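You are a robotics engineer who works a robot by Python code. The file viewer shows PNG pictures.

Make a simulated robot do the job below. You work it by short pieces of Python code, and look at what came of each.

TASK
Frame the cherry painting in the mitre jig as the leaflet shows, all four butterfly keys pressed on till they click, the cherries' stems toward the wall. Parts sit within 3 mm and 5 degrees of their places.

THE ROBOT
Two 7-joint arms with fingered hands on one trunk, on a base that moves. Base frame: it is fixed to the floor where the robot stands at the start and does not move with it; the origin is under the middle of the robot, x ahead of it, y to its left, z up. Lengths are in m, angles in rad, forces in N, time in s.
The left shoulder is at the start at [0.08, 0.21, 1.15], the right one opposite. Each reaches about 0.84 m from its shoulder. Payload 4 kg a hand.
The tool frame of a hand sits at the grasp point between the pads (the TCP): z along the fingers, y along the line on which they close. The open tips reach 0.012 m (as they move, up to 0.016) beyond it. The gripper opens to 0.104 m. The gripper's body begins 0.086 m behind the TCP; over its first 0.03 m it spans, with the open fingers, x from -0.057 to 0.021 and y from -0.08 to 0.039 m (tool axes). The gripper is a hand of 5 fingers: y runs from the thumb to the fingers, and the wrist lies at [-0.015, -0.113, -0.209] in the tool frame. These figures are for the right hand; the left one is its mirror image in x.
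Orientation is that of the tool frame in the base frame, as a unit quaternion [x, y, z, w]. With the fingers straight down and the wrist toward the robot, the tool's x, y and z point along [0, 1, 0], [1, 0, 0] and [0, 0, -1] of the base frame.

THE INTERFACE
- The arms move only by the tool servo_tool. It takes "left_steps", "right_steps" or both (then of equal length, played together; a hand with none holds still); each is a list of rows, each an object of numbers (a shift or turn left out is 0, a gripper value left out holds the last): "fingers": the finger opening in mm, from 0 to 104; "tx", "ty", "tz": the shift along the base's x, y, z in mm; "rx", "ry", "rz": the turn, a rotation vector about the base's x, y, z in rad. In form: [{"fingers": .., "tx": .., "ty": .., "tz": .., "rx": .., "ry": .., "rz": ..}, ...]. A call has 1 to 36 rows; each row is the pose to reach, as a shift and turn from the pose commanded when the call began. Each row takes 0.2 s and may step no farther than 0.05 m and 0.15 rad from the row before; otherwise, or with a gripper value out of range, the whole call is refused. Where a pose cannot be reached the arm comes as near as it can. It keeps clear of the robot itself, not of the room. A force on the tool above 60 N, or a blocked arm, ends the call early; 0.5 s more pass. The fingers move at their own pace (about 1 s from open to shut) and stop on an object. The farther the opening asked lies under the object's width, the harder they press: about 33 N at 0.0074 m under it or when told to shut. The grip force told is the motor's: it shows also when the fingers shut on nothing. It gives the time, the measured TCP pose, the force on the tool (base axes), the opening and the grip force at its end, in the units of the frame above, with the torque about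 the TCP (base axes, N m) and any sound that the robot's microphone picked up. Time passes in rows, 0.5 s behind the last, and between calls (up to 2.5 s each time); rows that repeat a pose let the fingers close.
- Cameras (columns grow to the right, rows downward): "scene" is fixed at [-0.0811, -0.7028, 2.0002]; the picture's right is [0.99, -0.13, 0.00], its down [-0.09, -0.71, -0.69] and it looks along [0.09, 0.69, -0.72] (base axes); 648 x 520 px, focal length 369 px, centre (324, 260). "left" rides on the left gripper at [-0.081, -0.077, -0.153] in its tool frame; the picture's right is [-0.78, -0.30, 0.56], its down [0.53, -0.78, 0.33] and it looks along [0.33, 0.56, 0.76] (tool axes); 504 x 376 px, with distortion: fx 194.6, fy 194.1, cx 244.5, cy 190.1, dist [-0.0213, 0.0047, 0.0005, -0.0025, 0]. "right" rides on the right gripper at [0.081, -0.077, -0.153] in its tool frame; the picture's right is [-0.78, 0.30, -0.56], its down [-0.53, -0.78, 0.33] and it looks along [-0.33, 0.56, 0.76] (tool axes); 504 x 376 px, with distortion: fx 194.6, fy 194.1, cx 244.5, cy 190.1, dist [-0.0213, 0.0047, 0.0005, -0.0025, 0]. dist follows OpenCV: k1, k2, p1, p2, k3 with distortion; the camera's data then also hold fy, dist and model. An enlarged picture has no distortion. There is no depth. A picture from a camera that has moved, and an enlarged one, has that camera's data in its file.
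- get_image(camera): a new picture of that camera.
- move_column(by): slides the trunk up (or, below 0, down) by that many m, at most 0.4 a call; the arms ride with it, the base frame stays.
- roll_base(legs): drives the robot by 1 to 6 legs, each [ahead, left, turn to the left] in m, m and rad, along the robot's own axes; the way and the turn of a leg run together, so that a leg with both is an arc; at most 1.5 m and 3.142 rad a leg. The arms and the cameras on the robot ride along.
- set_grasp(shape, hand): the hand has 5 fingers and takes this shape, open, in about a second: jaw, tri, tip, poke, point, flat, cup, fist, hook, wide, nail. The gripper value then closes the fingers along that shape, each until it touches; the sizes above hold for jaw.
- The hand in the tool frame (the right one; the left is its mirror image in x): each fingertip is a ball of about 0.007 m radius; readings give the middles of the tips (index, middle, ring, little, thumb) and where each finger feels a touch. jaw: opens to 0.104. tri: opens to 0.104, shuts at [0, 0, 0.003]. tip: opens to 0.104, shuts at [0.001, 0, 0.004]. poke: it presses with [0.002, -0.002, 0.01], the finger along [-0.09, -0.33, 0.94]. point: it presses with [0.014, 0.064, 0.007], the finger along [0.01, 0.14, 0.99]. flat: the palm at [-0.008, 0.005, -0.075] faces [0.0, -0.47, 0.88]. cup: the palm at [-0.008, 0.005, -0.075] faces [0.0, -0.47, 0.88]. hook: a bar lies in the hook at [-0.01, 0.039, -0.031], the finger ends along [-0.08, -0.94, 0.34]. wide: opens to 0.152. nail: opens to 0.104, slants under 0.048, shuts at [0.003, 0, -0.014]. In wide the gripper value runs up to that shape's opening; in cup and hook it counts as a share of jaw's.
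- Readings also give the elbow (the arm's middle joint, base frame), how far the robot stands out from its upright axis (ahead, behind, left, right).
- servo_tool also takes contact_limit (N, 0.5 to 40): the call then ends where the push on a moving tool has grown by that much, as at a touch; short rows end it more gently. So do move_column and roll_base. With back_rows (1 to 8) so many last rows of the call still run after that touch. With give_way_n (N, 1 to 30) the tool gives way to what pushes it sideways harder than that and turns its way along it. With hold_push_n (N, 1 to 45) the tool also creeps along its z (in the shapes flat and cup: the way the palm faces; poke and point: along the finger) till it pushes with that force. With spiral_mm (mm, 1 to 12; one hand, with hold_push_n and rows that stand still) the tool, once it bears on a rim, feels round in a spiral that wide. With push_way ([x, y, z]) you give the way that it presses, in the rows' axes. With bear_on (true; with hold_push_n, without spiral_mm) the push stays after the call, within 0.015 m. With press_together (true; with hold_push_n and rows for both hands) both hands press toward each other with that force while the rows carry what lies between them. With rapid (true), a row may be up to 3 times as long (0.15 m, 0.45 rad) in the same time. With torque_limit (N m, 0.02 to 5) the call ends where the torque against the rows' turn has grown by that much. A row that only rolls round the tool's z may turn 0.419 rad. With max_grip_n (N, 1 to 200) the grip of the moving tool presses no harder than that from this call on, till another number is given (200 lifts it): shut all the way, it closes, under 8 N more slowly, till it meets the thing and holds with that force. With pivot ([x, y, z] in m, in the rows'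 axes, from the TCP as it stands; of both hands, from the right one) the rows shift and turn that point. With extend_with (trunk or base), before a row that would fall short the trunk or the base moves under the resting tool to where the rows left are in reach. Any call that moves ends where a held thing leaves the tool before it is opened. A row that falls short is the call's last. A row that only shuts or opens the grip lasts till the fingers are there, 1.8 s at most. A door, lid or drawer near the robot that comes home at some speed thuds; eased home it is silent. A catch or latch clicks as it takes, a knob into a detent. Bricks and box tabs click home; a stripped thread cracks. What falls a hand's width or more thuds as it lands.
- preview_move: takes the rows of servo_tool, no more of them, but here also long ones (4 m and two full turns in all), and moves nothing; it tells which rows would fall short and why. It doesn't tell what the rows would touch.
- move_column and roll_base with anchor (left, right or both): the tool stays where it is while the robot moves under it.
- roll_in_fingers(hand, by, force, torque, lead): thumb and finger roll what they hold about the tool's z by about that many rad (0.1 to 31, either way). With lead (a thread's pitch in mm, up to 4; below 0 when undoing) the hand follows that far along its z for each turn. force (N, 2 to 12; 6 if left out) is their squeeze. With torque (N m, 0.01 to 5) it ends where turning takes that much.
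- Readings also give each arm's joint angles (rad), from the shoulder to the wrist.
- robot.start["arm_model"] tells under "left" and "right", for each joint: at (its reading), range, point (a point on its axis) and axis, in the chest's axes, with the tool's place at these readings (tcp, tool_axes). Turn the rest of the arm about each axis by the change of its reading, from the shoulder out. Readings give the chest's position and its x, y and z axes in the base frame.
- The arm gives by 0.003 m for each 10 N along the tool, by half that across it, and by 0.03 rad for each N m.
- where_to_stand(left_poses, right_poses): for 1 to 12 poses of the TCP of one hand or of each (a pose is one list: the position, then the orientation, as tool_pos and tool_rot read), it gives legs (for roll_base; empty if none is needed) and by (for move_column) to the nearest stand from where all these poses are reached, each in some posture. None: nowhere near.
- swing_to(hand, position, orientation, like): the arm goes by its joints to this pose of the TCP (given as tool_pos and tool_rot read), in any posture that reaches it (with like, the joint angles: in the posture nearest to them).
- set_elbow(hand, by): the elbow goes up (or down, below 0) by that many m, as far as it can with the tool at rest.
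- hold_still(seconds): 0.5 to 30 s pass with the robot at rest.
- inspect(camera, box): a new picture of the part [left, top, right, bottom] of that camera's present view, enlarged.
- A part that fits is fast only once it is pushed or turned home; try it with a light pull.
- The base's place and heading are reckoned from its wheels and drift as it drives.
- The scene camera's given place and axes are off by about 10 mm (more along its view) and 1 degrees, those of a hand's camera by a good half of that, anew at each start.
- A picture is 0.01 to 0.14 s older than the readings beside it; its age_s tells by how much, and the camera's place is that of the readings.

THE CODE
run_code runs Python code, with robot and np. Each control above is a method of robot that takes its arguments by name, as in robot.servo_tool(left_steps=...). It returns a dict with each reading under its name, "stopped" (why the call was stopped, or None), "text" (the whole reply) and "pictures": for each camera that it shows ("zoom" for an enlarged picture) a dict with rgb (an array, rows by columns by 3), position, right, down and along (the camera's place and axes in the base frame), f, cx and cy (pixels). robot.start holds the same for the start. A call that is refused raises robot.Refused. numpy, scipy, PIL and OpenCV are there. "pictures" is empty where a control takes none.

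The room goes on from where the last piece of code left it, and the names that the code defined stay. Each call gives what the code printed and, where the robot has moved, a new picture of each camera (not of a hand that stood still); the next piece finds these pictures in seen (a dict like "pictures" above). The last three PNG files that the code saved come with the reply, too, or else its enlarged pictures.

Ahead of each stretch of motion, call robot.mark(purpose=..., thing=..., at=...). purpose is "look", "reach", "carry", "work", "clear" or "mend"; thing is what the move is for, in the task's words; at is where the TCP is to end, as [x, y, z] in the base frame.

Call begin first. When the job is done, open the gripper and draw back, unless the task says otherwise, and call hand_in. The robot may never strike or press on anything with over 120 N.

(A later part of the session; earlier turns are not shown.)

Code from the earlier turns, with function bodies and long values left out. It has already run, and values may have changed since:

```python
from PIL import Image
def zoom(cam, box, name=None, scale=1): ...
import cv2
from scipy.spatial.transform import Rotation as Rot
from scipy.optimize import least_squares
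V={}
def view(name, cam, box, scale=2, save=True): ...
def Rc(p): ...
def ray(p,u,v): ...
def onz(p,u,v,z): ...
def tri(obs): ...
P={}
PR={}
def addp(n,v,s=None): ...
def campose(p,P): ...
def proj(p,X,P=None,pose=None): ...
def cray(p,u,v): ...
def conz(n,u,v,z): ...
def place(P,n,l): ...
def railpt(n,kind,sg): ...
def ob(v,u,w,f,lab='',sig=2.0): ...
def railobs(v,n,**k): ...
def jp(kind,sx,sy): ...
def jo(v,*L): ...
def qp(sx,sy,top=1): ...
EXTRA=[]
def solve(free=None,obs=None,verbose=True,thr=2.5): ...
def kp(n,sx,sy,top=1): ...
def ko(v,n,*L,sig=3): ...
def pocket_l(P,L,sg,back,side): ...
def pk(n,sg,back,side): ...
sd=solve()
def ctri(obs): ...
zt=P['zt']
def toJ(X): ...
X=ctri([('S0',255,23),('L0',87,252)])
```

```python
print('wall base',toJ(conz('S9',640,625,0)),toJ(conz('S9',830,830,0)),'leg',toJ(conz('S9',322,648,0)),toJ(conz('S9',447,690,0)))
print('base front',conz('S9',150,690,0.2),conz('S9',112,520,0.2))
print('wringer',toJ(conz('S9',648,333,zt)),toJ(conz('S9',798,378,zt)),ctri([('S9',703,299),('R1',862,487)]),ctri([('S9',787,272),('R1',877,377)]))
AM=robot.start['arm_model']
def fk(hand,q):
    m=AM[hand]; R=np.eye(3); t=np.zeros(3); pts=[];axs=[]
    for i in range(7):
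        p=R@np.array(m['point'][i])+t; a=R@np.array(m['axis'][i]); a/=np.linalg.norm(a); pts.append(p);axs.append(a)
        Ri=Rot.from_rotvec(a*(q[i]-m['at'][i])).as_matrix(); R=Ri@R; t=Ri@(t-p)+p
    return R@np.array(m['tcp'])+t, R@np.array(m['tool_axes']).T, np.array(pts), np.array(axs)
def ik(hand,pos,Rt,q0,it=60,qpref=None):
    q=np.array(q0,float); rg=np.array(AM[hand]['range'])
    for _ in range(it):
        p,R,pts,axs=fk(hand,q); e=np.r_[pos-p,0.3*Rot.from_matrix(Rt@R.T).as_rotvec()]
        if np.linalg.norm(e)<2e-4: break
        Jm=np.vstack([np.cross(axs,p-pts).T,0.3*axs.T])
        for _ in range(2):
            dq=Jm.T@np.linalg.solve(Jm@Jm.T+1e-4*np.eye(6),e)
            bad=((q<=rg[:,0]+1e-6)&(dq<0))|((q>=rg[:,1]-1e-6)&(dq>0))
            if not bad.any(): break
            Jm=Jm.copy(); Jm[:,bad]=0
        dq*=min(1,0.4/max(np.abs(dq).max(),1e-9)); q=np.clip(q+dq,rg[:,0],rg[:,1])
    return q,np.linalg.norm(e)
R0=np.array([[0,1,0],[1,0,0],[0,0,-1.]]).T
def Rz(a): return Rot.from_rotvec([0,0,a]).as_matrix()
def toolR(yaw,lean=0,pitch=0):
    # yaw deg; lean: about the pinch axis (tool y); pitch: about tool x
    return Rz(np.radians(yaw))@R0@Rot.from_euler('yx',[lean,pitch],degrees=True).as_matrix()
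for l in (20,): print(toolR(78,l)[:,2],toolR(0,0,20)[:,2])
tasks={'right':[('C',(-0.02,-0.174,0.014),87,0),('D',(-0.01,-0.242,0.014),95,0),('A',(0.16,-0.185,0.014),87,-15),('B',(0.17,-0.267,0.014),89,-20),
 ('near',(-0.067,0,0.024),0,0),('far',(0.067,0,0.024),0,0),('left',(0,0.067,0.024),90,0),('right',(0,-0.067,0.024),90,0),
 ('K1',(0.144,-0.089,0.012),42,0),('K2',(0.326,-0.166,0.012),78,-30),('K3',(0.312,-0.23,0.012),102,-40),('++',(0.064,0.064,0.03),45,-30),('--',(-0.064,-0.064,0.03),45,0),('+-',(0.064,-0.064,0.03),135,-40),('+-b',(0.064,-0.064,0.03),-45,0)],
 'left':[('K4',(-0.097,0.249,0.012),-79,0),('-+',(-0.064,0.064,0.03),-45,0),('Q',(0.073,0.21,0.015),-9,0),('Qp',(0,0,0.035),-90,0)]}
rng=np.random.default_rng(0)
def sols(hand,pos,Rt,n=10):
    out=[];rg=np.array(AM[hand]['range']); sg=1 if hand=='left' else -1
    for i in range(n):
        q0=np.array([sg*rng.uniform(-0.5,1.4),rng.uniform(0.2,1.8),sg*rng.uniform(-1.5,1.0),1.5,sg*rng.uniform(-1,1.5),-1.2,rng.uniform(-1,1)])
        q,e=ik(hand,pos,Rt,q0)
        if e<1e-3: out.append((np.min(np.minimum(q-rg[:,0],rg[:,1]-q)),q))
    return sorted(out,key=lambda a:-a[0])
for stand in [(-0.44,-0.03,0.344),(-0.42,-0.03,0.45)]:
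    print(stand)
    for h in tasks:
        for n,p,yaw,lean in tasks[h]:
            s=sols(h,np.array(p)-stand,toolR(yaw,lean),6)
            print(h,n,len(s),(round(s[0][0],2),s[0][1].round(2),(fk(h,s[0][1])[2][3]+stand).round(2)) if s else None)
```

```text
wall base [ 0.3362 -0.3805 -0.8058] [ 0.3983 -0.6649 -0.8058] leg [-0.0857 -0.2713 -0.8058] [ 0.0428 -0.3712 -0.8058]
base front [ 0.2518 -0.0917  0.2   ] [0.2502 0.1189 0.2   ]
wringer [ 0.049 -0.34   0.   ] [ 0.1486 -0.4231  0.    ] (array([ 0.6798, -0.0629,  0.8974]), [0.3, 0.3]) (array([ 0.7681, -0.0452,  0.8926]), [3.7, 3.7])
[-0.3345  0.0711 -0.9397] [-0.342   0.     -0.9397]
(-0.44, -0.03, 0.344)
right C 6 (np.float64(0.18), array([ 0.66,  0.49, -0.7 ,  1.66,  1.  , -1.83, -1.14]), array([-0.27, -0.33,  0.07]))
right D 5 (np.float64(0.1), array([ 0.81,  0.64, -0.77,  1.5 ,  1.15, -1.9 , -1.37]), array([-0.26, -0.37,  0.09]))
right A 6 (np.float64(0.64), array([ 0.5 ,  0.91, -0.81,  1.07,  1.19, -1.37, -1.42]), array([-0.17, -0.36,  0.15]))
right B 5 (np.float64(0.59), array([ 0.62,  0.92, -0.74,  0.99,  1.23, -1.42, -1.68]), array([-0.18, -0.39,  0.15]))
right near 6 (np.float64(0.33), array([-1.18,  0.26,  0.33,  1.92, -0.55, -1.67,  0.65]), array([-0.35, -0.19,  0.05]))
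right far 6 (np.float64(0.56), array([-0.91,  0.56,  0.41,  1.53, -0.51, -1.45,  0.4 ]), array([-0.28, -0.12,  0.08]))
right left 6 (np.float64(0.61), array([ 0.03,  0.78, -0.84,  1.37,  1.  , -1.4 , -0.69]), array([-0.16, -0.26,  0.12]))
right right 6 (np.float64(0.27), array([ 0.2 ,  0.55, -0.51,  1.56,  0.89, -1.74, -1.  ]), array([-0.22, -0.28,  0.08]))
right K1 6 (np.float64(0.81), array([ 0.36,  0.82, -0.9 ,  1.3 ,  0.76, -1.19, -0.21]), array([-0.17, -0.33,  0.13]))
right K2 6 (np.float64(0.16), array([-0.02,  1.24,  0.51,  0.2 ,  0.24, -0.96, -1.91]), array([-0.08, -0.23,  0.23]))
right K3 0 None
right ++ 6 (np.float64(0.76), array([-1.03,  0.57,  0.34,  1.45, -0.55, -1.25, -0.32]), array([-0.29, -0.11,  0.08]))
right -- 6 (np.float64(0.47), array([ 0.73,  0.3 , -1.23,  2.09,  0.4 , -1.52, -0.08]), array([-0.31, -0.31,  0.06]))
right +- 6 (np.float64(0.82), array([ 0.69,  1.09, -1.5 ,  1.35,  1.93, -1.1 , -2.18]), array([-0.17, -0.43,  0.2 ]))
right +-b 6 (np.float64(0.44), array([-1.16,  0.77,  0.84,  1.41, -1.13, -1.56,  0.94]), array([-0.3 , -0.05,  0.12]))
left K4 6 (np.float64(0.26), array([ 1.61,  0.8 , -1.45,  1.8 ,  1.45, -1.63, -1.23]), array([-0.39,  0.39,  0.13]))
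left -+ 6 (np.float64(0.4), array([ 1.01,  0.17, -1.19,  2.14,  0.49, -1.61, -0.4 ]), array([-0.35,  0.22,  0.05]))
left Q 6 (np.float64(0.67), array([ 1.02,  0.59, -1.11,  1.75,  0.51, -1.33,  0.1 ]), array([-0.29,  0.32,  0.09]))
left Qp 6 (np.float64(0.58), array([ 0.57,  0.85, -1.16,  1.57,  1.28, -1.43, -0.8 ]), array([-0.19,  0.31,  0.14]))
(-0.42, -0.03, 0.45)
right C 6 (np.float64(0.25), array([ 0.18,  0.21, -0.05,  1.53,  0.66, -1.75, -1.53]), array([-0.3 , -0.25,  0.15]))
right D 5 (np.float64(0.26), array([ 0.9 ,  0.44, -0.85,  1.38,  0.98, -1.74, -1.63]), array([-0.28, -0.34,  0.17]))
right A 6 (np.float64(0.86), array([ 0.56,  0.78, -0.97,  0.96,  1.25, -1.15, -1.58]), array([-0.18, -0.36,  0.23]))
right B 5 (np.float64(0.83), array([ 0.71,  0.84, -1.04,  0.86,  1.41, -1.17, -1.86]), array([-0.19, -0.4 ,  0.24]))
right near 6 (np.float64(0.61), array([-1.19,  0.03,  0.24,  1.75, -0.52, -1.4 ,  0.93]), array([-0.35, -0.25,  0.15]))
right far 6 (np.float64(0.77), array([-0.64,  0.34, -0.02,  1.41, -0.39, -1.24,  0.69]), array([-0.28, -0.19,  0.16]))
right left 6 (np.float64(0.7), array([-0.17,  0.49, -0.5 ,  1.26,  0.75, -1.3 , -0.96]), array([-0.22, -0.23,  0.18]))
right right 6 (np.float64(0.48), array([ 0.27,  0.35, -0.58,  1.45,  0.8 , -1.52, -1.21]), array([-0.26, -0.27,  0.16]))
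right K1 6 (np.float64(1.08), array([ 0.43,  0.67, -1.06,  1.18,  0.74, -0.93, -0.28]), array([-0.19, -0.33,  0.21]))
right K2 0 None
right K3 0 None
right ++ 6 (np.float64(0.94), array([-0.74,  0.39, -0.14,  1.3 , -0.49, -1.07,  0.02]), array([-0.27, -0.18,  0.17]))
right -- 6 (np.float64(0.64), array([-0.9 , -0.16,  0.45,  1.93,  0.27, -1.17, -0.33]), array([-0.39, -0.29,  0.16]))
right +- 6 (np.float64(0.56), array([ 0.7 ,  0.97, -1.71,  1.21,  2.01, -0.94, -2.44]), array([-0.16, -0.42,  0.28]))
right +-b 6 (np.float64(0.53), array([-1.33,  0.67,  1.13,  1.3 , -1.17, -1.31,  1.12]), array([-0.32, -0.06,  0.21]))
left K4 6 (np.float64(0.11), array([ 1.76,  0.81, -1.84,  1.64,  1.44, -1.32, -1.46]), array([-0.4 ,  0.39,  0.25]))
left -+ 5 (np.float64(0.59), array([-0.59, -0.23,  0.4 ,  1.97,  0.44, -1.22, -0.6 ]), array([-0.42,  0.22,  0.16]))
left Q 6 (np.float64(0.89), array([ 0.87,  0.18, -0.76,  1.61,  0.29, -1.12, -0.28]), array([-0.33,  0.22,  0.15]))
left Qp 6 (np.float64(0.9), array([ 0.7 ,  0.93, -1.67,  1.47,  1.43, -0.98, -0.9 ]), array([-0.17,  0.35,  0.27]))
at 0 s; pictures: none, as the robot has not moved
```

```python
import time
src=r'''
def rail_polys(P):
    L=P['L']/2; W=P['W']; W2=P['W2']
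    def pk(sg,b,s): return pocket_l(P,P['L'],sg,b,s)[:2]
    top=[(-L,0),(L,0),pk(1,0,-1),pk(1,1,-1),pk(1,1,1),pk(1,0,1),(L-W,W),(-L+W,W),pk(-1,0,1),pk(-1,1,1),pk(-1,1,-1),pk(-1,0,-1)]
    low=[(-L,0),(L,0),(L-W,W),(L-W2,W2),(-L+W2,W2),(-L+W,W)]
    return [(top,P['H2'],P['H']),(low,0,P['H2'])]
def rect(x0,x1,y0,y1): return [(x0,y0),(x1,y0),(x1,y1),(x0,y1)]
def jig_polys(P):
    a,b,l=P['Fix'],P['Fix']+P['Fw'],P['Flx']; h0,h1=P['JH'],P['FH']; p=P['Jpx']
    return [(rect(-p,p,-p,p),0,h0),(rect(a,b,-l,l),h0,h1),(rect(-b,-a,-l,l),h0,h1),(rect(-l,l,a,b),h0,h1),(rect(-l,l,-b,-a),h0,h1)]
def key_polys(P):
    l,w,n=P['Kl'],P['Kw'],P['Kn']
    return [([(-l,-w),(0,-n),(l,-w),(l,w),(0,n),(-l,w)],0,P['KH'])]
def q_polys(P): return [(rect(-P['Qx'],P['Qx'],-P['Qy'],P['Qy']),0,P['QH'])]
GEO={'rail':rail_polys,'jig':jig_polys,'key':key_polys,'Q':q_polys}
def kind(n): return 'key' if n[0]=='K' else 'jig' if n[0]=='J' else 'Q' if n[0]=='Q' else 'rail'
def verts(k,P):
    out=[]
    for poly,z0,z1 in GEO[k](P):
        out+=[(x,y,z1) for x,y in poly]+[(x,y,z0) for x,y in poly]
    return np.array(out)
def ring(o,n): return [(o+i,o+(i+1)%n) for i in range(n)]
EDG={'rail':ring(0,12)+[(26,27),(27,28),(28,29),(0,30),(1,31)],
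     'jig':sum([ring(8*i,4) for i in range(5)],[]),
     'key':ring(0,6)+[(i,i+6) for i in (0,2,3,5)]+ring(6,6),
     'Q':ring(0,4)}
ON={}   # instance -> 'jig' (lies on the plate) or 'free' (6 dof)
def opose(n,P):
    z=P['zt']+P.get(n+'_z',0)+(P['JH'] if ON.get(n)=='jig' else 0)
    R=Rz(P[n+'_a'])
    if n+'_rx' in P: R=R@Rot.from_rotvec([P[n+'_rx'],P[n+'_ry'],0]).as_matrix()
    return np.array([P[n+'_x'],P[n+'_y'],z]),R
def wverts(n,P,cache=None):
    k=kind(n)
    if cache is None: v=verts(k,P)
    else:
        if k not in cache: cache[k]=verts(k,P)
        v=cache[k]
    t,R=opose(n,P); return v@R.T+t
def inpoly(poly,q):
    poly=np.array(poly); x,y=q[...,0],q[...,1]; ins=np.zeros(x.shape,bool)
    for (x0,y0),(x1,y1) in zip(poly,np.roll(poly,-1,0)):
        if y0!=y1: ins^=((y0>y)!=(y1>y))&(x<(x1-x0)*(y-y0)/(y1-y0)+x0)
    return ins
def hidden(X,cam,objs):
    d=cam-X; d/=np.linalg.norm(d,axis=1)[:,None]
    S=X[:,None]+d[:,None]*np.r_[0.0007,0.0015,np.arange(0.0025,0.05,0.0015)][None,:,None]; h=np.zeros(len(X),bool)
    for n in objs:
        t,R=opose(n,P)
        if np.linalg.norm(X-t,axis=1).min()>0.22: continue
        q=(S-t)@R
        for poly,z0,z1 in GEO[kind(n)](P): h|=(inpoly(poly,q)&(q[...,2]>z0)&(q[...,2]<z1)).any(1)
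    return h
def campose(p,P):
    c=p['cam']
    if '_R' not in p:
        U,_,Vt=np.linalg.svd(Rc(p)); p['_R']=U@Vt
    R=p['_R']
    t=np.array(p['position'])+R@np.array([P[f'{c}_t{i}'] for i in range(3)])
    R=R@cv2.Rodrigues(np.array([P[f'{c}_w{i}'] for i in range(3)]))[0]
    k=p.get('vkey')
    if k and f'{k}_t0' in P:
        t=t+np.array([P[f'{k}_t{i}'] for i in range(3)]); R=cv2.Rodrigues(np.array([P[f'{k}_w{i}'] for i in range(3)]))[0]@R
    if p.get('E0') and 'E_x' in P:
        E=Rz(P['E_a']); t=E@t+np.array([P['E_x'],P['E_y'],0]); R=E@R
    return t,R
from scipy.ndimage import map_coordinates, gaussian_filter
EO={}   # (view,inst) -> list of (i,j,pt1,pt2,sigma)
def detect(vn,n,objs,rng_px=6,edges=None,minG=2.0,mask=None):
    p=V[vn]; s=p['scale']
    if '_g' not in p: p['_g']=gaussian_filter(p['rgb'].astype(float),(0.8,0.8,0))
    g=p['_g']; Hh,Ww=g.shape[:2]; pose=campose(p,P); X=wverts(n,P); out=[]
    nat=lambda Y:(proj(p,Y,P,pose)+0.5)/s-0.5
    for i,j in (edges or EDG[kind(n)]):
        if min((X[[i,j]]-pose[0])@pose[1][:,2])<0.03: continue
        a,b=nat(X[[i,j]]); ln=np.linalg.norm(b-a)
        if ln<12: continue
        m=int(min(80,max(8,ln/3))); mg=min(0.25,5/ln); tt=np.linspace(mg,1-mg,m); Y=X[i]+tt[:,None]*(X[j]-X[i]); uv=nat(Y)
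        ok=(uv[:,0]>rng_px+3)&(uv[:,0]<Ww-rng_px-4)&(uv[:,1]>rng_px+3)&(uv[:,1]<Hh-rng_px-4)
        if ok.sum()<6: continue
        ok&=~hidden(Y,pose[0],objs)
        if mask is not None: ok&=~mask(Y,pose[0])
        if ok.sum()<6: continue
        uv=uv[ok]; e=(b-a)/ln; nn=np.array([-e[1],e[0]]); off=np.arange(-rng_px-1,rng_px+1.01,0.25)
        S=uv[:,None]+off[None,:,None]*nn
        pr=np.stack([map_coordinates(g[...,c],[S[...,1],S[...,0]],order=1) for c in range(3)],-1)
        G=np.linalg.norm(pr[:,8:]-pr[:,:-8],axis=-1)/2; o2=off[4:-4]
        k=np.argmax(G*np.exp(-0.5*(o2/(rng_px*1.0))**2),1); pts=[]
        for r_,kk in enumerate(k):
            while 0<kk<len(o2)-1 and max(G[r_,kk-1],G[r_,kk+1])>G[r_,kk]: kk+=1 if G[r_,kk+1]>G[r_,kk-1] else -1
            if kk<2 or kk>len(o2)-3 or G[r_,kk]<minG: continue
            lo,hi=max(0,kk-6),min(len(o2),kk+7); w=np.clip(G[r_,lo:hi]-0.75*G[r_,kk],0,None)
            pts.append(((uv[r_]-a)@e,(w*o2[lo:hi]).sum()/w.sum()))
        if len(pts)<6: continue
        pts=np.array(pts); best=None
        for _ in range(60):
            u,v=pts[np.random.choice(len(pts),2,replace=False)]
            sl=(v[1]-u[1])/(v[0]-u[0])
            if abs(sl)>0.04+rng_px/ln: continue
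            inl=np.abs(pts[:,1]-u[1]-sl*(pts[:,0]-u[0]))<0.6
            if best is None or inl.sum()>best.sum(): best=inl
        if best is None or best.sum()<max(6,0.3*ok.sum()): continue
        q=pts[best]; c=np.polyfit(q[:,0],q[:,1],1); mu,sg=q[:,0].mean(),q[:,0].std()
        two=[((a+e*x+nn*np.polyval(c,x))+0.5)*s-0.5 for x in (mu-1.3*sg,mu+1.3*sg)]
        out.append((i,j,two[0],two[1],s*(0.45+4/best.sum())))
    EO[(vn,n)]=out; return len(out)
def esolve(free,keys=None,pobs=(),verbose=True,extra=None):
    keys=[k for k in (EO if keys is None else keys) if EO.get(k)]
    pack={k:(np.array([o[0] for o in EO[k]]),np.array([o[1] for o in EO[k]]),np.array([o[2] for o in EO[k]]),np.array([o[3] for o in EO[k]]),np.array([o[4] for o in EO[k]])) for k in keys}
    extra=EXTRA if extra is None else extra
    def res(x,split=False):
        Q=dict(P); Q.update(zip(free,x)); r=[]; cp={}; wv={}; gc={}
        for k in keys:
            v,n=k
            if v not in cp: cp[v]=campose(V[v],Q)
            if n not in wv: wv[n]=wverts(n,Q,gc)
            i,j,p1,p2,sg=pack[k]; uv=proj(V[v],wv[n],Q,cp[v]); e=uv[j]-uv[i]; e/=np.linalg.norm(e,axis=1)[:,None]; nn=np.stack([-e[:,1],e[:,0]],1)
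            r.append(np.r_[((p1-uv[i])*nn).sum(1)/sg,((p2-uv[i])*nn).sum(1)/sg])
        if split: return r
        for v,u,w,f,lab,sig in pobs:
            if v not in cp: cp[v]=campose(V[v],Q)
            r.append((proj(V[v],f(Q),Q,cp[v])[0]-(u,w))/sig)
        for e in extra: r.append(np.atleast_1d(e(Q)))
        r.append(np.array([(Q[n]-PR[n][0])/PR[n][1] for n in free if n in PR]))
        return np.concatenate(r)
    s=least_squares(res,[P[n] for n in free],loss='cauchy',f_scale=2.0,x_scale=0.01,max_nfev=25,ftol=1e-5)
    P.update(zip(free,map(float,s.x)))
    if verbose: print('edges',{f'{k[0]}:{k[1]}':(len(r)//2,round(float(np.median(np.abs(r))),1)) for k,r in zip(keys,res(s.x,True))})
    return dict(zip(free,np.sqrt(np.diag(np.linalg.pinv(s.jac.T@s.jac)))))
def overlay(vn,objs,name=None,pts=()):
    p=V[vn]; s=p['scale']; im=cv2.resize(p['rgb'],None,fx=s,fy=s,interpolation=cv2.INTER_CUBIC); pose=campose(p,P)
    I=lambda a:tuple(int(round(float(np.clip(x,-1e5,1e5))*8)) for x in a)
    for n in objs:
        X=wverts(n,P)
        for i,j in EDG[kind(n)]:
            Y=X[i]+np.linspace(0,1,25)[:,None]*(X[j]-X[i])
            if ((Y-pose[0])@pose[1][:,2]).min()<0.03: continue
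            h=hidden(Y,pose[0],objs); uv=proj(p,Y,P,pose)
            for k in range(24):
                if not(h[k] or h[k+1]): cv2.line(im,I(uv[k]),I(uv[k+1]),(0,255,255),1,cv2.LINE_AA,3)
        for o in EO.get((vn,n),[]):
            for q in o[2:4]: cv2.circle(im,I(q),16,(255,0,0),-1,cv2.LINE_AA,3)
    for X,r in pts:
        c=proj(p,X,P,pose)[0]; cv2.circle(im,I(c),int(8*r*p['f']*s/((X-pose[0])@pose[1][:,2])),(255,255,0),1,cv2.LINE_AA,3)
    Image.fromarray(im).save((name or vn)+'.png')
def pp(*ns): return [f'{n}_{k}' for n in ns for k in ('x','y','a','z','rx','ry') if f'{n}_{k}' in P]
def cp_(*cs): return [f'{c}_{k}{i}' for c in cs for k in 'tw' for i in range(3)]
def show(sd,names=None): print({k:(round(P[k],4),round(float(sd[k]),4)) for k in (names or sd)})
'''
exec(src)
ALL=['J','A','B','C','D','K1','K2','K3','K4','Q']
t0=time.time()
for vn in ['L1','L2','L3','R1','R2','R3','S1','S2','S3','S4','S5','S6','S7']:
    V[vn]['E0']=V[vn]['cam']!='scene'
    for n in ALL: detect(vn,n,ALL,4)
SH=['zt','L','W','W2','H','H2','Pc','Pn','Pw','Pl','Kl','Kw','Kn','KH','Qx','Qy','QH','Fix','Fw','Flx','JH','FH','Jpx']
for k,s in dict(H=0.0005,JH=0.001,QH=0.001,H2=0.001).items(): PR[k]=(P[k],s)
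sd=esolve(SH+pp(*ALL)+cp_('scene','left','right'))
show(sd); print(time.time()-t0)
overlay('L2',ALL); overlay('R1',ALL)
```

```text
edges {'L1:J': (8, 1.6), 'L1:A': (13, 0.3), 'L1:B': (12, 0.3), 'L1:C': (17, 0.2), 'L1:D': (13, 0.1), 'L1:K1': (3, 0.1), 'L2:J': (17, 1.1), 'L2:C': (5, 0.1), 'L2:Q': (4, 0.3), 'L3:K4': (11, 0.4), 'R1:J': (8, 0.2), 'R1:A': (9, 0.2), 'R1:B': (7, 0.4), 'R1:C': (15, 0.3), 'R1:D': (13, 0.2), 'R1:K1': (5, 0.2), 'R2:A': (8, 0.2), 'R2:K2': (12, 0.3), 'R2:K3': (12, 0.4), 'R3:J': (1, 0.6), 'R3:A': (5, 0.2), 'R3:K1': (12, 0.3), 'R3:K2': (1, 0.2), 'S1:A': (16, 0.2), 'S1:B': (15, 0.1), 'S1:D': (9, 0.1), 'S1:K1': (12, 0.2), 'S1:K2': (12, 0.2), 'S1:K3': (12, 0.2), 'S2:J': (2, 2.2), 'S2:A': (10, 0.1), 'S2:C': (11, 0.2), 'S2:D': (16, 0.1), 'S3:J': (11, 0.4), 'S3:K4': (12, 0.2), 'S3:Q': (4, 0.1), 'S4:A': (9, 0.2), 'S4:B': (7, 0.3), 'S4:K2': (12, 0.4), 'S4:K3': (12, 0.4), 'S5:J': (6, 0.9), 'S5:A': (8, 0.3), 'S5:K1': (12, 0.4), 'S6:K4': (12, 0.3), 'S7:J': (13, 0.4), 'S7:A': (9, 0.2), 'S7:C': (10, 0.3), 'S7:D': (15, 0.1), 'S7:K1': (9, 0.3), 'S7:K4': (3, 0.5), 'S7:Q': (3, 0.2)}
{'zt': (0.8072, 0.0099), 'L': (0.1635, 0.0017), 'W': (0.0297, 0.0003), 'W2': (0.0437, 0.0005), 'H': (0.0186, 0.0002), 'H2': (0.0076, 0.0002), 'Pc': (0.0252, 0.0003), 'Pn': (0.0038, 0.0001), 'Pw': (0.0068, 0.0001), 'Pl': (0.0111, 0.0001), 'Kl': (0.0108, 0.0001), 'Kw': (0.0062, 0.0001), 'Kn': (0.0033, 0.0001), 'KH': (0.0154, 0.0002), 'Qx': (0.0506, 0.0006), 'Qy': (0.0507, 0.0006), 'QH': (0.0184, 0.0006), 'Fix': (0.0824, 0.0009), 'Fw': (0.0137, 0.0003), 'Flx': (0.0696, 0.0007), 'JH': (0.0101, 0.0003), 'FH': (0.0188, 0.0003), 'Jpx': (0.1033, 0.0011), 'J_x': (0.5564, 0.0071), 'J_y': (0.2834, 0.0043), 'J_a': (0.2015, 0.0059), 'A_x': (0.7625, 0.0085), 'A_y': (0.1534, 0.0045), 'A_a': (3.3, 0.0059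), 'B_x': (0.7934, 0.0087), 'B_y': (0.045, 0.0047), 'B_a': (0.1823, 0.006), 'C_x': (0.5753, 0.007), 'C_y': (0.0948, 0.004), 'C_a': (0.1545, 0.006), 'D_x': (0.5928, 0.0071), 'D_y': (0.0601, 0.0041), 'D_a': (3.4282, 0.0059), 'K1_x': (0.7151, 0.0082), 'K1_y': (0.226, 0.0045), 'K1_a': (-0.6335, 0.0086), 'K2_x': (0.9083, 0.0098), 'K2_y': (0.187, 0.0051), 'K2_a': (0.0057, 0.0083), 'K3_x': (0.908, 0.0097), 'K3_y': (0.1219, 0.005), 'K3_a': (0.4279, 0.0076), 'K4_x': (0.4126, 0.0066), 'K4_y': (0.5079, 0.0056), 'K4_a': (0.3958, 0.0085), 'Q_x': (0.5864, 0.0077), 'Q_y': (0.5047, 0.0058), 'Q_a': (1.6253, 0.0065), 'scene_t0': (0.0009, 0.0071), 'scene_t1': (0.0008, 0.006), 'scene_t2': (0.0038, 0.0109), 'scene_w0': (0.0146, 0.001), 'scene_w1': (-0.0052, 0.0041), 'scene_w2': (-0.0088, 0.0042), 'left_t0': (-0.0002, 0.0041), 'left_t1': (-0.0029, 0.0042), 'left_t2': (0.0074, 0.0081), 'left_w0': (0.0101, 0.0034), 'left_w1': (0.0026, 0.0026), 'left_w2': (-0.0027, 0.0045), 'right_t0': (0.0009, 0.004), 'right_t1': (0.0035, 0.004), 'right_t2': (-0.0105, 0.008), 'right_w0': (0.0097, 0.0035), 'right_w1': (0.0019, 0.0024), 'right_w2': (-0.0017, 0.0045)}
14.055433750152588
at 0 s; pictures: L2.png, R1.png
```

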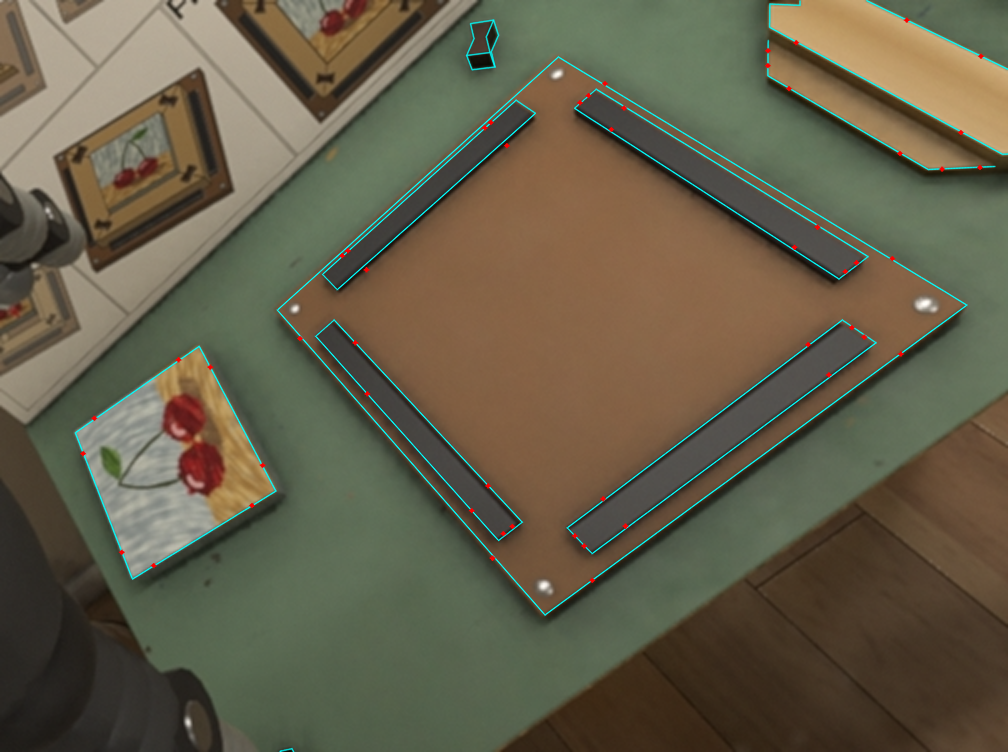

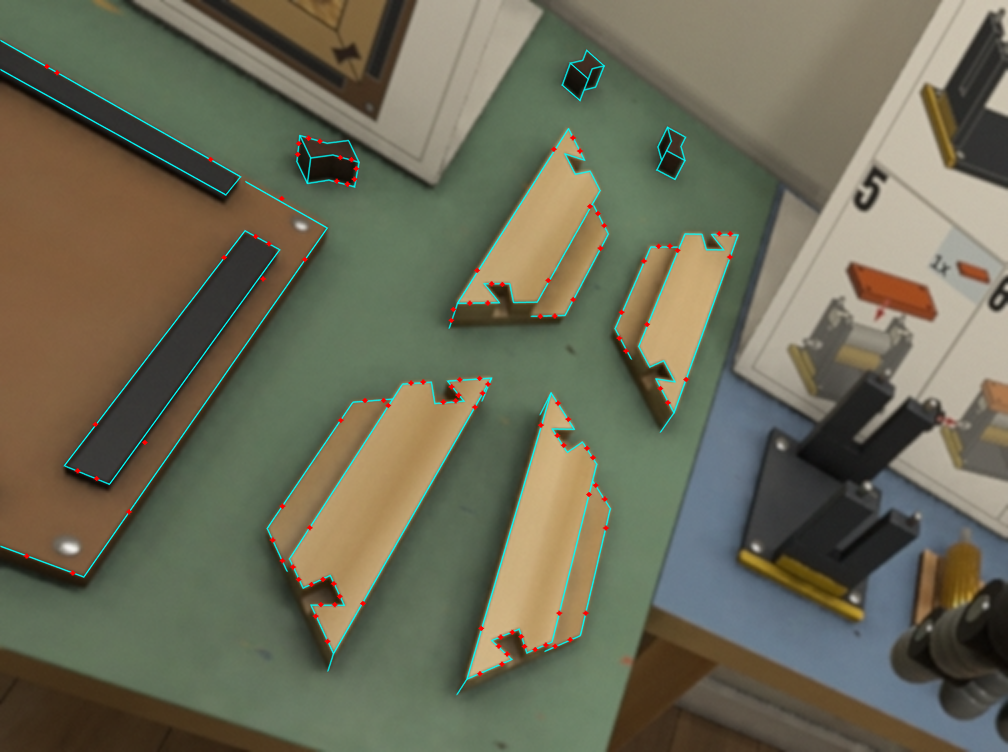

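```python
for stand in [(-0.37,-0.04,0.41)]:
    for h in tasks:
        for n,p,yaw,lean in tasks[h]:
            s=sols(h,np.array(p)-stand,toolR(yaw,lean),6)
            print(h,n,len(s),(round(s[0][0],2),s[0][1].round(2),(fk(h,s[0][1])[2][3]+stand).round(2)) if s else None)
def fromJ(l): return np.array([P['J_x'],P['J_y'],P['zt']])+Rz(P['J_a'])@np.array(l,float)
D=fromJ((-0.375,-0.04,0))[:2]-np.array([0.0008,-0.0015]); th=P['J_a']+0.003
v=Rz(0.003-th/2)[:2,:2]@D/np.sinc(th/2/np.pi); print(D,v,th)
S=robot.start
tgt=fromJ((-0.375+0.4242,-0.04-0.0517,0)); 
robot.mark(purpose='reach',thing='frame rails beside the mitre jig',at=[float(tgt[0]),float(tgt[1]),1.10])
r=robot.move_column(by=0.06); print(r['stopped'])
r=robot.roll_base(legs=[[float(v[0]),float(v[1]),float(th)]]); print(r['text']); S=r
```

```text
right C 6 (np.float64(0.16), array([ 0.63,  0.1 , -0.53,  1.81,  0.72, -1.84, -1.4 ]), array([-0.29, -0.27,  0.11]))
right D 4 (np.float64(0.17), array([ 1.19,  0.38, -1.11,  1.67,  1.02, -1.84, -1.5 ]), array([-0.27, -0.35,  0.13]))
right A 6 (np.float64(0.56), array([ 0.47,  0.53, -0.54,  1.31,  0.88, -1.45, -1.51]), array([-0.17, -0.32,  0.14]))
right B 5 (np.float64(0.5), array([ 0.61,  0.56, -0.48,  1.24,  0.94, -1.51, -1.78]), array([-0.18, -0.34,  0.15]))
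right near 6 (np.float64(0.4), array([-1.39,  0.03,  0.26,  1.9 , -0.58, -1.61,  1.01]), array([-0.3 , -0.26,  0.11]))
right far 6 (np.float64(0.64), array([-1.18,  0.31,  0.52,  1.62, -0.53, -1.36,  0.61]), array([-0.27, -0.18,  0.12]))
right left 6 (np.float64(0.57), array([-0.32,  0.39, -0.36,  1.51,  0.63, -1.44, -0.83]), array([-0.2 , -0.23,  0.13]))
right right 6 (np.float64(0.35), array([ 0.2 ,  0.22, -0.5 ,  1.72,  0.72, -1.66, -1.11]), array([-0.25, -0.27,  0.11]))
right K1 6 (np.float64(0.84), array([ 0.4 ,  0.47, -0.85,  1.48,  0.52, -1.17, -0.28]), array([-0.18, -0.31,  0.14]))
right K2 6 (np.float64(0.69), array([-0.3 ,  0.93,  0.92,  0.72,  0.07, -1.11, -2.04]), array([-0.07, -0.17,  0.22]))
right K3 6 (np.float64(0.5), array([ 0.17,  0.89,  0.19,  0.53,  0.78, -1.3 , -2.5 ]), array([-0.07, -0.29,  0.21]))
right ++ 6 (np.float64(0.75), array([-0.83,  0.35, -0.17,  1.49, -0.52, -1.26,  0.05]), array([-0.23, -0.19,  0.12]))
right -- 6 (np.float64(0.42), array([-0.61, -0.24,  0.05,  2.14,  0.15, -1.27, -0.22]), array([-0.37, -0.3 ,  0.12]))
right +- 6 (np.float64(0.74), array([ 0.85,  0.62, -1.38,  1.52,  1.45, -1.26, -2.18]), array([-0.19, -0.39,  0.16]))
right +-b 6 (np.float64(0.32), array([-1.55,  1.33,  1.95,  1.52, -1.95, -0.77,  1.08]), array([-0.31,  0.04,  0.35]))
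left K4 2 (np.float64(0.11), array([ 1.76,  1.31, -2.15,  1.84,  1.86, -0.94, -1.5 ]), array([-0.36,  0.45,  0.34]))
left -+ 6 (np.float64(0.36), array([ 1.04, -0.59, -0.76,  2.21,  0.21, -1.51, -1.19]), array([-0.39,  0.02,  0.17]))
left Q 6 (np.float64(0.7), array([ 1.05,  0.03, -0.79,  1.87,  0.28, -1.3 , -0.41]), array([-0.31,  0.17,  0.11]))
left Qp 6 (np.float64(0.61), array([ 0.86,  0.57, -1.41,  1.75,  1.08, -1.39, -0.88]), array([-0.2 ,  0.3 ,  0.16]))
[0.1962 0.1707] [0.2125 0.1507] 0.20445856602519127
None
time_s: 3.6
left_tool_pos: [0.571, 0.6579, 1.1786]
left_tool_rot: [0.631, 0.776, -0.003, 0.0]
left_ft_force: [0.9, 0.0, 0.4]
left_moment: [0.0, -0.01, -0.01]
left_grip_width: 0.1038
left_finger_force: 0.1
left_shape: jaw
left_fingertips: [[-0.006, 0.0579, 0.0023], [0.0115, 0.0588, 0.0038], [0.0285, 0.0604, 0.0003], [0.0428, 0.0572, -0.0186], [-0.0001, -0.0592, 0.0027]]
left_joint angles: [1.018, 1.332, -0.459, 1.623, 1.019, -2.012, 0.106]
left_elbow: [0.3193, 0.6649, 1.1202]
right_tool_pos: [0.622, 0.2063, 1.0969]
right_tool_rot: [0.631, 0.776, -0.003, 0.0]
right_ft_force: [0.2, 0.4, 0.0]
right_moment: [-0.01, -0.02, 0.04]
right_grip_width: 0.1035
right_finger_force: 0.1
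right_shape: jaw
right_fingertips: [[0.006, 0.0577, 0.0033], [-0.012, 0.0591, 0.0033], [-0.0276, 0.059, 0.0001], [-0.0433, 0.0569, -0.0184], [-0.0007, -0.0589, 0.0016]]
right_joint angles: [-1.07, 1.045, 0.583, 2.014, -0.962, -2.014, -0.26]
right_elbow: [0.3768, 0.2243, 1.0422]
trunk travel left (down, up): [-0.585, 0.255]
robot x, y, heading: [0.1947, 0.1719, 0.203]
stands out: [0.544, 0.27, 0.528, 0.296]
chest position: [0.1977, 0.1722, 1.209]
chest axes: [[0.979, 0.2039, -0.0031], [-0.2039, 0.979, -0.0025], [0.0025, 0.0031, 1.0]]
at 4 s; pictures: scene, right, left
```

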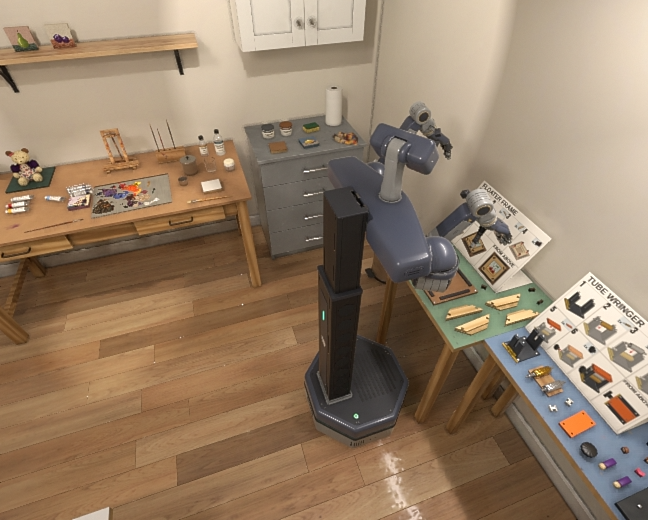

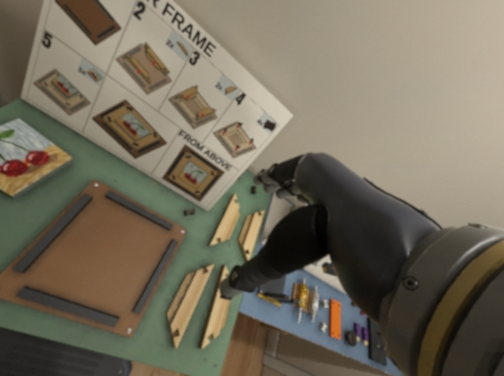

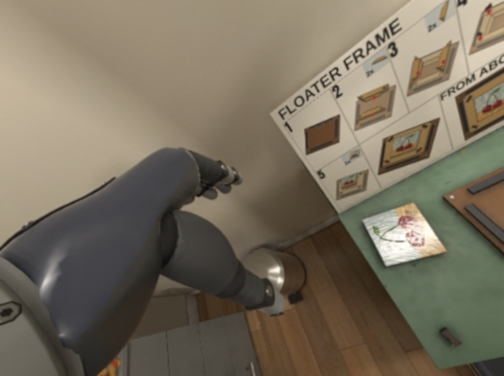

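```python
src2=r'''
_old_detect=detect
def jig_edges(vn):
    cam=campose(V[vn],P)[0]; X=wverts('J',P); E=ring(0,4)
    for f in range(1,5):
        c=X[8*f:8*f+4].mean(0)
        for i,j in ring(8*f,4):
            m=(X[i]+X[j])/2; nn=(m-c)/np.linalg.norm(m-c); d=(cam-m)/np.linalg.norm(cam-m)
            E.append((i+4,j+4) if nn@d>0 else (i,j))
    return E
def detect(vn,n,objs,rng_px=6,edges=None,**k):
    if n=='J' and edges is None: edges=jig_edges(vn)
    return _old_detect(vn,n,objs,rng_px,edges,**k)
def camnow(cam):
    r=robot.get_image(camera=cam); p=dict(r['pictures'][cam]); p['cam']=cam; p['scale']=1; return p
def boxfor(p,X,margin=8,minw=None):
    uv=proj(p,np.array(X),P); Hh,Ww=p['rgb'].shape[:2]; minw=minw or Ww/6
    lo,hi=uv.min(0)-margin,uv.max(0)+margin; lo=np.maximum(lo,0); hi=np.minimum(hi,(Ww,Hh)); c=(lo+hi)/2
    w=min(Ww,max(hi[0]-lo[0],(hi[1]-lo[1])*Ww/Hh,minw)); h=w*Hh/Ww
    c=np.clip(c,(w/2,h/2),(Ww-w/2,Hh-h/2))
    return [int(round(c[0]-w/2)),int(round(c[1]-h/2)),int(round(c[0]+w/2)),int(round(c[1]+h/2))]
def tool(hand,r=None):
    r=r or S; return np.array(r[hand+'_tool_pos'],float), Rot.from_quat(r[hand+'_tool_rot']).as_matrix()
def tips(hand,r=None):
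    r=r or S; t,R=tool(hand,r); return np.array(r[hand+'_fingertips'])@R.T+t
def vkey(k,st=0.0004,sr=0.001):
    for i in range(3): addp(f'{k}_t{i}',0,st); addp(f'{k}_w{i}',0,sr)
'''
exec(src2)
addp('E_x',0,0.01);addp('E_y',0,0.01);addp('E_a',0,0.01)
view('R10','right',[0,170,200,345],save=False); view('R11','right',[155,170,275,260],save=False); view('R12','right',[140,255,270,355],save=False); view('R13','right',[0,110,100,200],save=False)
view('L10','left',[350,180,504,295],save=False); view('L11','left',[410,310,494,373],save=False)
view('S10','scene',[415,255,523,342],1.6,save=False)
for it,rp in enumerate((10,4)):
    for vn in ['R10','R11','R12','R13','L10','L11']:
        for n in ALL: detect(vn,n,ALL,rp)
    if it==0:
        for vn in ['L1','L2','R1','R3','S2','S3','S5','S7']: detect(vn,'J',ALL,4)
    sd=esolve(SH+pp(*ALL)+cp_('scene','left','right')+['E_x','E_y','E_a'],verbose=it)
show(sd)
overlay('R10',ALL)
view('R14','right',[215,155,325,237]); view('R15','right',[205,250,289,313])
overlay('R14',[],pts=[(x,0.007) for x in tips('right')]); overlay('R15',[],pts=[(x,0.007) for x in tips('right')])
print(S['right_tool_pos'],S['right_tool_rot'],V['R10']['position'])
```

```text
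edges {'L1:J': (8, 0.3), 'L1:A': (13, 0.3), 'L1:B': (12, 0.3), 'L1:C': (17, 0.2), 'L1:D': (13, 0.2), 'L1:K1': (3, 0.1), 'L2:J': (18, 0.4), 'L2:C': (5, 0.3), 'L2:Q': (4, 0.3), 'L3:K4': (11, 0.5), 'R1:J': (9, 0.3), 'R1:A': (9, 0.1), 'R1:B': (7, 0.6), 'R1:C': (15, 0.4), 'R1:D': (13, 0.3), 'R1:K1': (5, 0.2), 'R2:A': (8, 0.1), 'R2:K2': (12, 0.2), 'R2:K3': (12, 0.4), 'R3:J': (1, 1.1), 'R3:A': (5, 0.2), 'R3:K1': (12, 0.4), 'R3:K2': (1, 0.3), 'S1:A': (16, 0.2), 'S1:B': (15, 0.1), 'S1:D': (9, 0.1), 'S1:K1': (12, 0.2), 'S1:K2': (12, 0.2), 'S1:K3': (12, 0.1), 'S2:J': (2, 1.0), 'S2:A': (10, 0.2), 'S2:C': (11, 0.2), 'S2:D': (16, 0.1), 'S3:J': (11, 0.6), 'S3:K4': (12, 0.2), 'S3:Q': (4, 0.2), 'S4:A': (9, 0.2), 'S4:B': (7, 0.3), 'S4:K2': (12, 0.4), 'S4:K3': (12, 0.4), 'S5:J': (5, 0.3), 'S5:A': (8, 0.3), 'S5:K1': (12, 0.4), 'S6:K4': (12, 0.4), 'S7:J': (16, 0.8), 'S7:A': (9, 0.1), 'S7:C': (10, 0.2), 'S7:D': (15, 0.1), 'S7:K1': (9, 0.4), 'S7:K4': (3, 0.4), 'S7:Q': (3, 0.1), 'R10:J': (19, 0.5), 'R10:C': (13, 0.3), 'R10:D': (3, 0.3), 'R10:Q': (2, 0.9), 'R11:J': (8, 0.3), 'R11:A': (16, 0.2), 'R11:B': (15, 0.3), 'R11:K1': (7, 0.3), 'R11:K2': (3, 1.7), 'R11:K3': (11, 0.2), 'R12:J': (3, 0.6), 'R12:B': (1, 0.4), 'R12:C': (16, 0.2), 'R12:D': (15, 0.3), 'R13:J': (4, 0.3), 'R13:Q': (4, 0.5), 'L10:J': (8, 1.1), 'L10:Q': (4, 1.0), 'L11:K4': (11, 0.6)}
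{'zt': (0.8139, 0.005), 'L': (0.1624, 0.0006), 'W': (0.0296, 0.0001), 'W2': (0.0435, 0.0002), 'H': (0.0185, 0.0002), 'H2': (0.0076, 0.0002), 'Pc': (0.0251, 0.0001), 'Pn': (0.0037, 0.0001), 'Pw': (0.0068, 0.0001), 'Pl': (0.011, 0.0001), 'Kl': (0.0107, 0.0001), 'Kw': (0.0062, 0.0), 'Kn': (0.0033, 0.0001), 'KH': (0.0153, 0.0001), 'Qx': (0.0504, 0.0002), 'Qy': (0.0504, 0.0002), 'QH': (0.0184, 0.0002), 'Fix': (0.0823, 0.0003), 'Fw': (0.0135, 0.0002), 'Flx': (0.0693, 0.0003), 'JH': (0.011, 0.0002), 'FH': (0.0181, 0.0002), 'Jpx': (0.1035, 0.0004), 'J_x': (0.5545, 0.0043), 'J_y': (0.2859, 0.004), 'J_a': (0.2019, 0.0055), 'A_x': (0.7589, 0.0045), 'A_y': (0.1565, 0.0044), 'A_a': (3.3025, 0.0055), 'B_x': (0.7896, 0.0047), 'B_y': (0.0487, 0.0046), 'B_a': (0.1845, 0.0056), 'C_x': (0.573, 0.0045), 'C_y': (0.0978, 0.0042), 'C_a': (0.1569, 0.0056), 'D_x': (0.5904, 0.0046), 'D_y': (0.0633, 0.0042), 'D_a': (3.4307, 0.0055), 'K1_x': (0.7119, 0.0044), 'K1_y': (0.2286, 0.0042), 'K1_a': (-0.6319, 0.0081), 'K2_x': (0.9037, 0.0046), 'K2_y': (0.1903, 0.0047), 'K2_a': (0.0084, 0.008), 'K3_x': (0.9035, 0.0047), 'K3_y': (0.1255, 0.0047), 'K3_a': (0.4297, 0.0073), 'K4_x': (0.411, 0.0044), 'K4_y': (0.5089, 0.0039), 'K4_a': (0.3968, 0.007), 'Q_x': (0.5837, 0.0044), 'Q_y': (0.5056, 0.004), 'Q_a': (1.6253, 0.0057), 'scene_t0': (0.0047, 0.0076), 'scene_t1': (-0.0006, 0.0051), 'scene_t2': (0.0093, 0.0065), 'scene_w0': (0.0169, 0.0008), 'scene_w1': (-0.0072, 0.0039), 'scene_w2': (-0.01, 0.0039), 'left_t0': (-0.0029, 0.0044), 'left_t1': (-0.0021, 0.004), 'left_t2': (0.0028, 0.0047), 'left_w0': (0.0097, 0.0031), 'left_w1': (0.0067, 0.0021), 'left_w2': (-0.0001, 0.0042), 'right_t0': (0.0013, 0.0036), 'right_t1': (0.0044, 0.0041), 'right_t2': (-0.0152, 0.0051), 'right_w0': (0.01, 0.0031), 'right_w1': (0.0008,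 0.002), 'right_w2': (-0.0005, 0.0042), 'E_x': (0.0033, 0.0016), 'E_y': (0.0004, 0.0016), 'E_a': (0.0032, 0.0004)}
[0.622, 0.2063, 1.0969] [0.631, 0.776, -0.003, 0.0] [0.532  0.2711 1.2499]
at 4 s; pictures: R10.png, R14.png, R15.png
```

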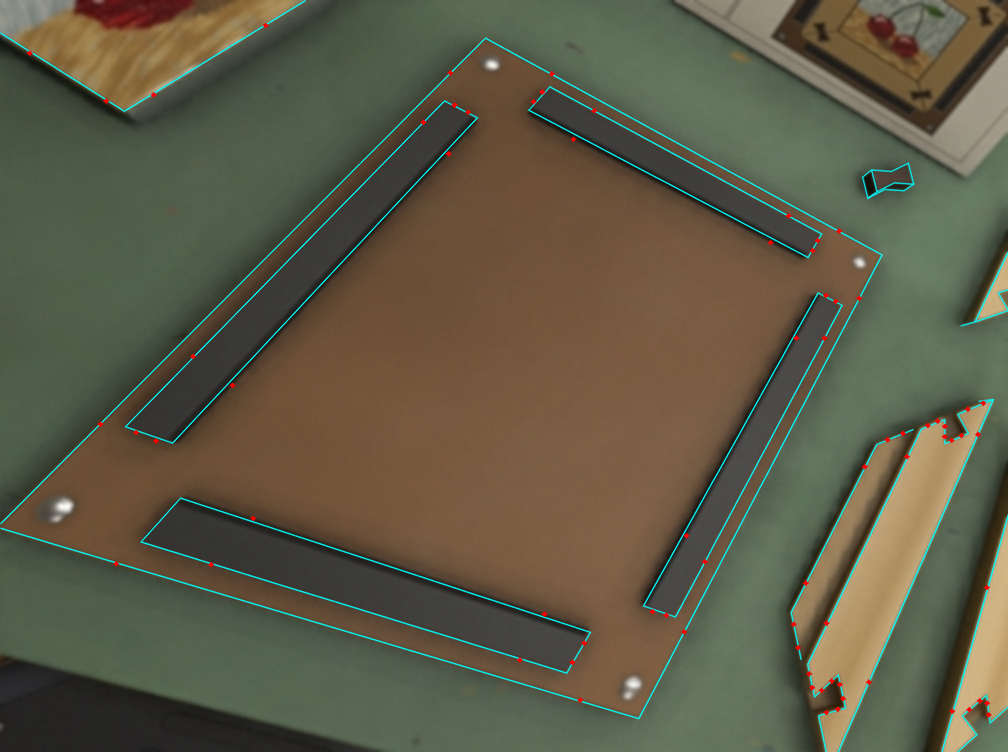

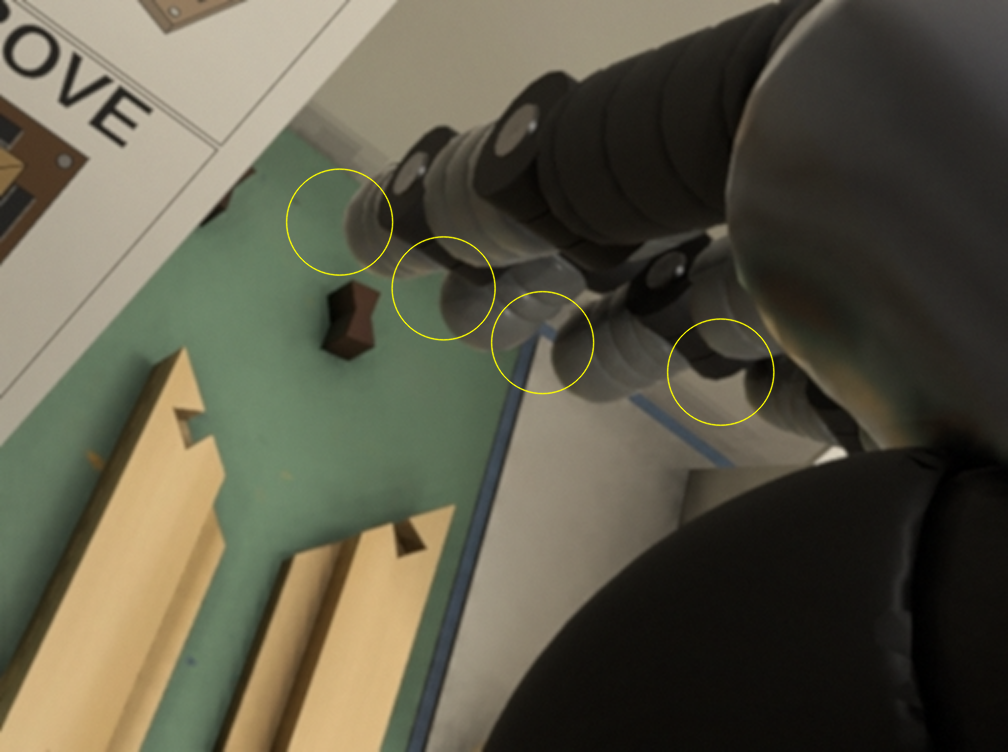

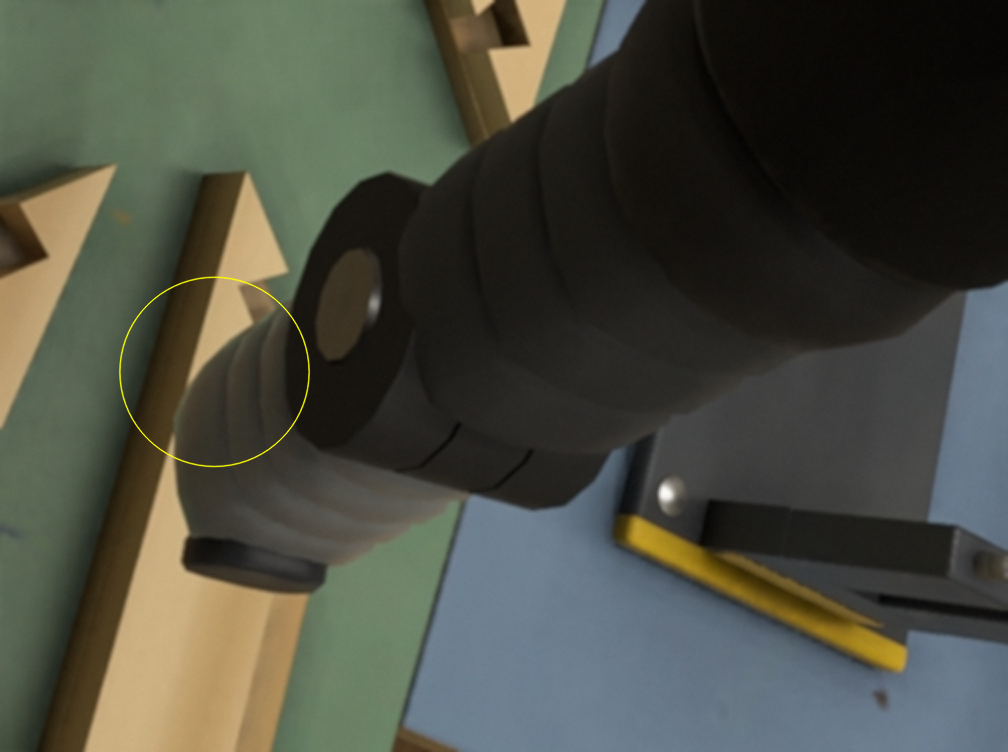

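```python
TOBS=[]
def tipobs(vn,hand,i,u,v,sig,r=None):
    X=tips(hand,r)[i]; TOBS.append((vn,u,v,(lambda P,X=X:X),f'tip{i}',sig))
tipobs('R14','right',0,399,224,5);tipobs('R14','right',1,493,299,5);tipobs('R14','right',2,603,351,5);tipobs('R14','right',3,797,385,8);tipobs('R15','right',4,272,455,9)
for c in ('left','right'): PR[c+'_t2']=(0,0.009)
sd=esolve(SH+pp(*ALL)+cp_('scene','left','right')+['E_x','E_y','E_a'],pobs=TOBS,verbose=False)
show(sd,['zt','L','H','J_x','J_y','J_a','E_x','E_y','E_a']+cp_('scene','left','right'))
for v,u,w,f,lab,sig in TOBS: print(lab,proj(V[v],f(P))[0]-(u,w))
view('L14','left',[180,140,264,203]); view('L15','left',[225,262,309,325])
overlay('L14',[],pts=[(x,0.007) for x in tips('left')]); overlay('L15',[],pts=[(x,0.007) for x in tips('left')]);overlay('R14',[],pts=[(x,0.007) for x in tips('right')])
```

```text
{'zt': (0.8027, 0.002), 'L': (0.1625, 0.0006), 'H': (0.0186, 0.0002), 'J_x': (0.5586, 0.0009), 'J_y': (0.2884, 0.0008), 'J_a': (0.2053, 0.0047), 'E_x': (0.0036, 0.0014), 'E_y': (0.0005, 0.0013), 'E_a': (0.0032, 0.0004), 'scene_t0': (0.0119, 0.0051), 'scene_t1': (0.0062, 0.0029), 'scene_t2': (0.0175, 0.0052), 'scene_w0': (0.0169, 0.0008), 'scene_w1': (-0.0097, 0.0033), 'scene_w2': (-0.0124, 0.0034), 'left_t0': (0.0005, 0.0017), 'left_t1': (-0.0005, 0.0014), 'left_t2': (0.0138, 0.0014), 'left_w0': (0.0077, 0.0027), 'left_w1': (0.0058, 0.0019), 'left_w2': (-0.0027, 0.0037), 'right_t0': (-0.0046, 0.0006), 'right_t1': (0.0036, 0.0008), 'right_t2': (-0.0048, 0.0013), 'right_w0': (0.0118, 0.0027), 'right_w1': (-0.0004, 0.0018), 'right_w2': (-0.0031, 0.0036)}
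tip0 [-7.6911  1.8748]
tip1 [ 5.3626 -3.5901]
tip2 [-1.8436  1.2829]
tip3 [-6.8854 -1.0353]
tip4 [9.0565 1.5199]
at 4 s; pictures: L14.png, L15.png, R14.png
```

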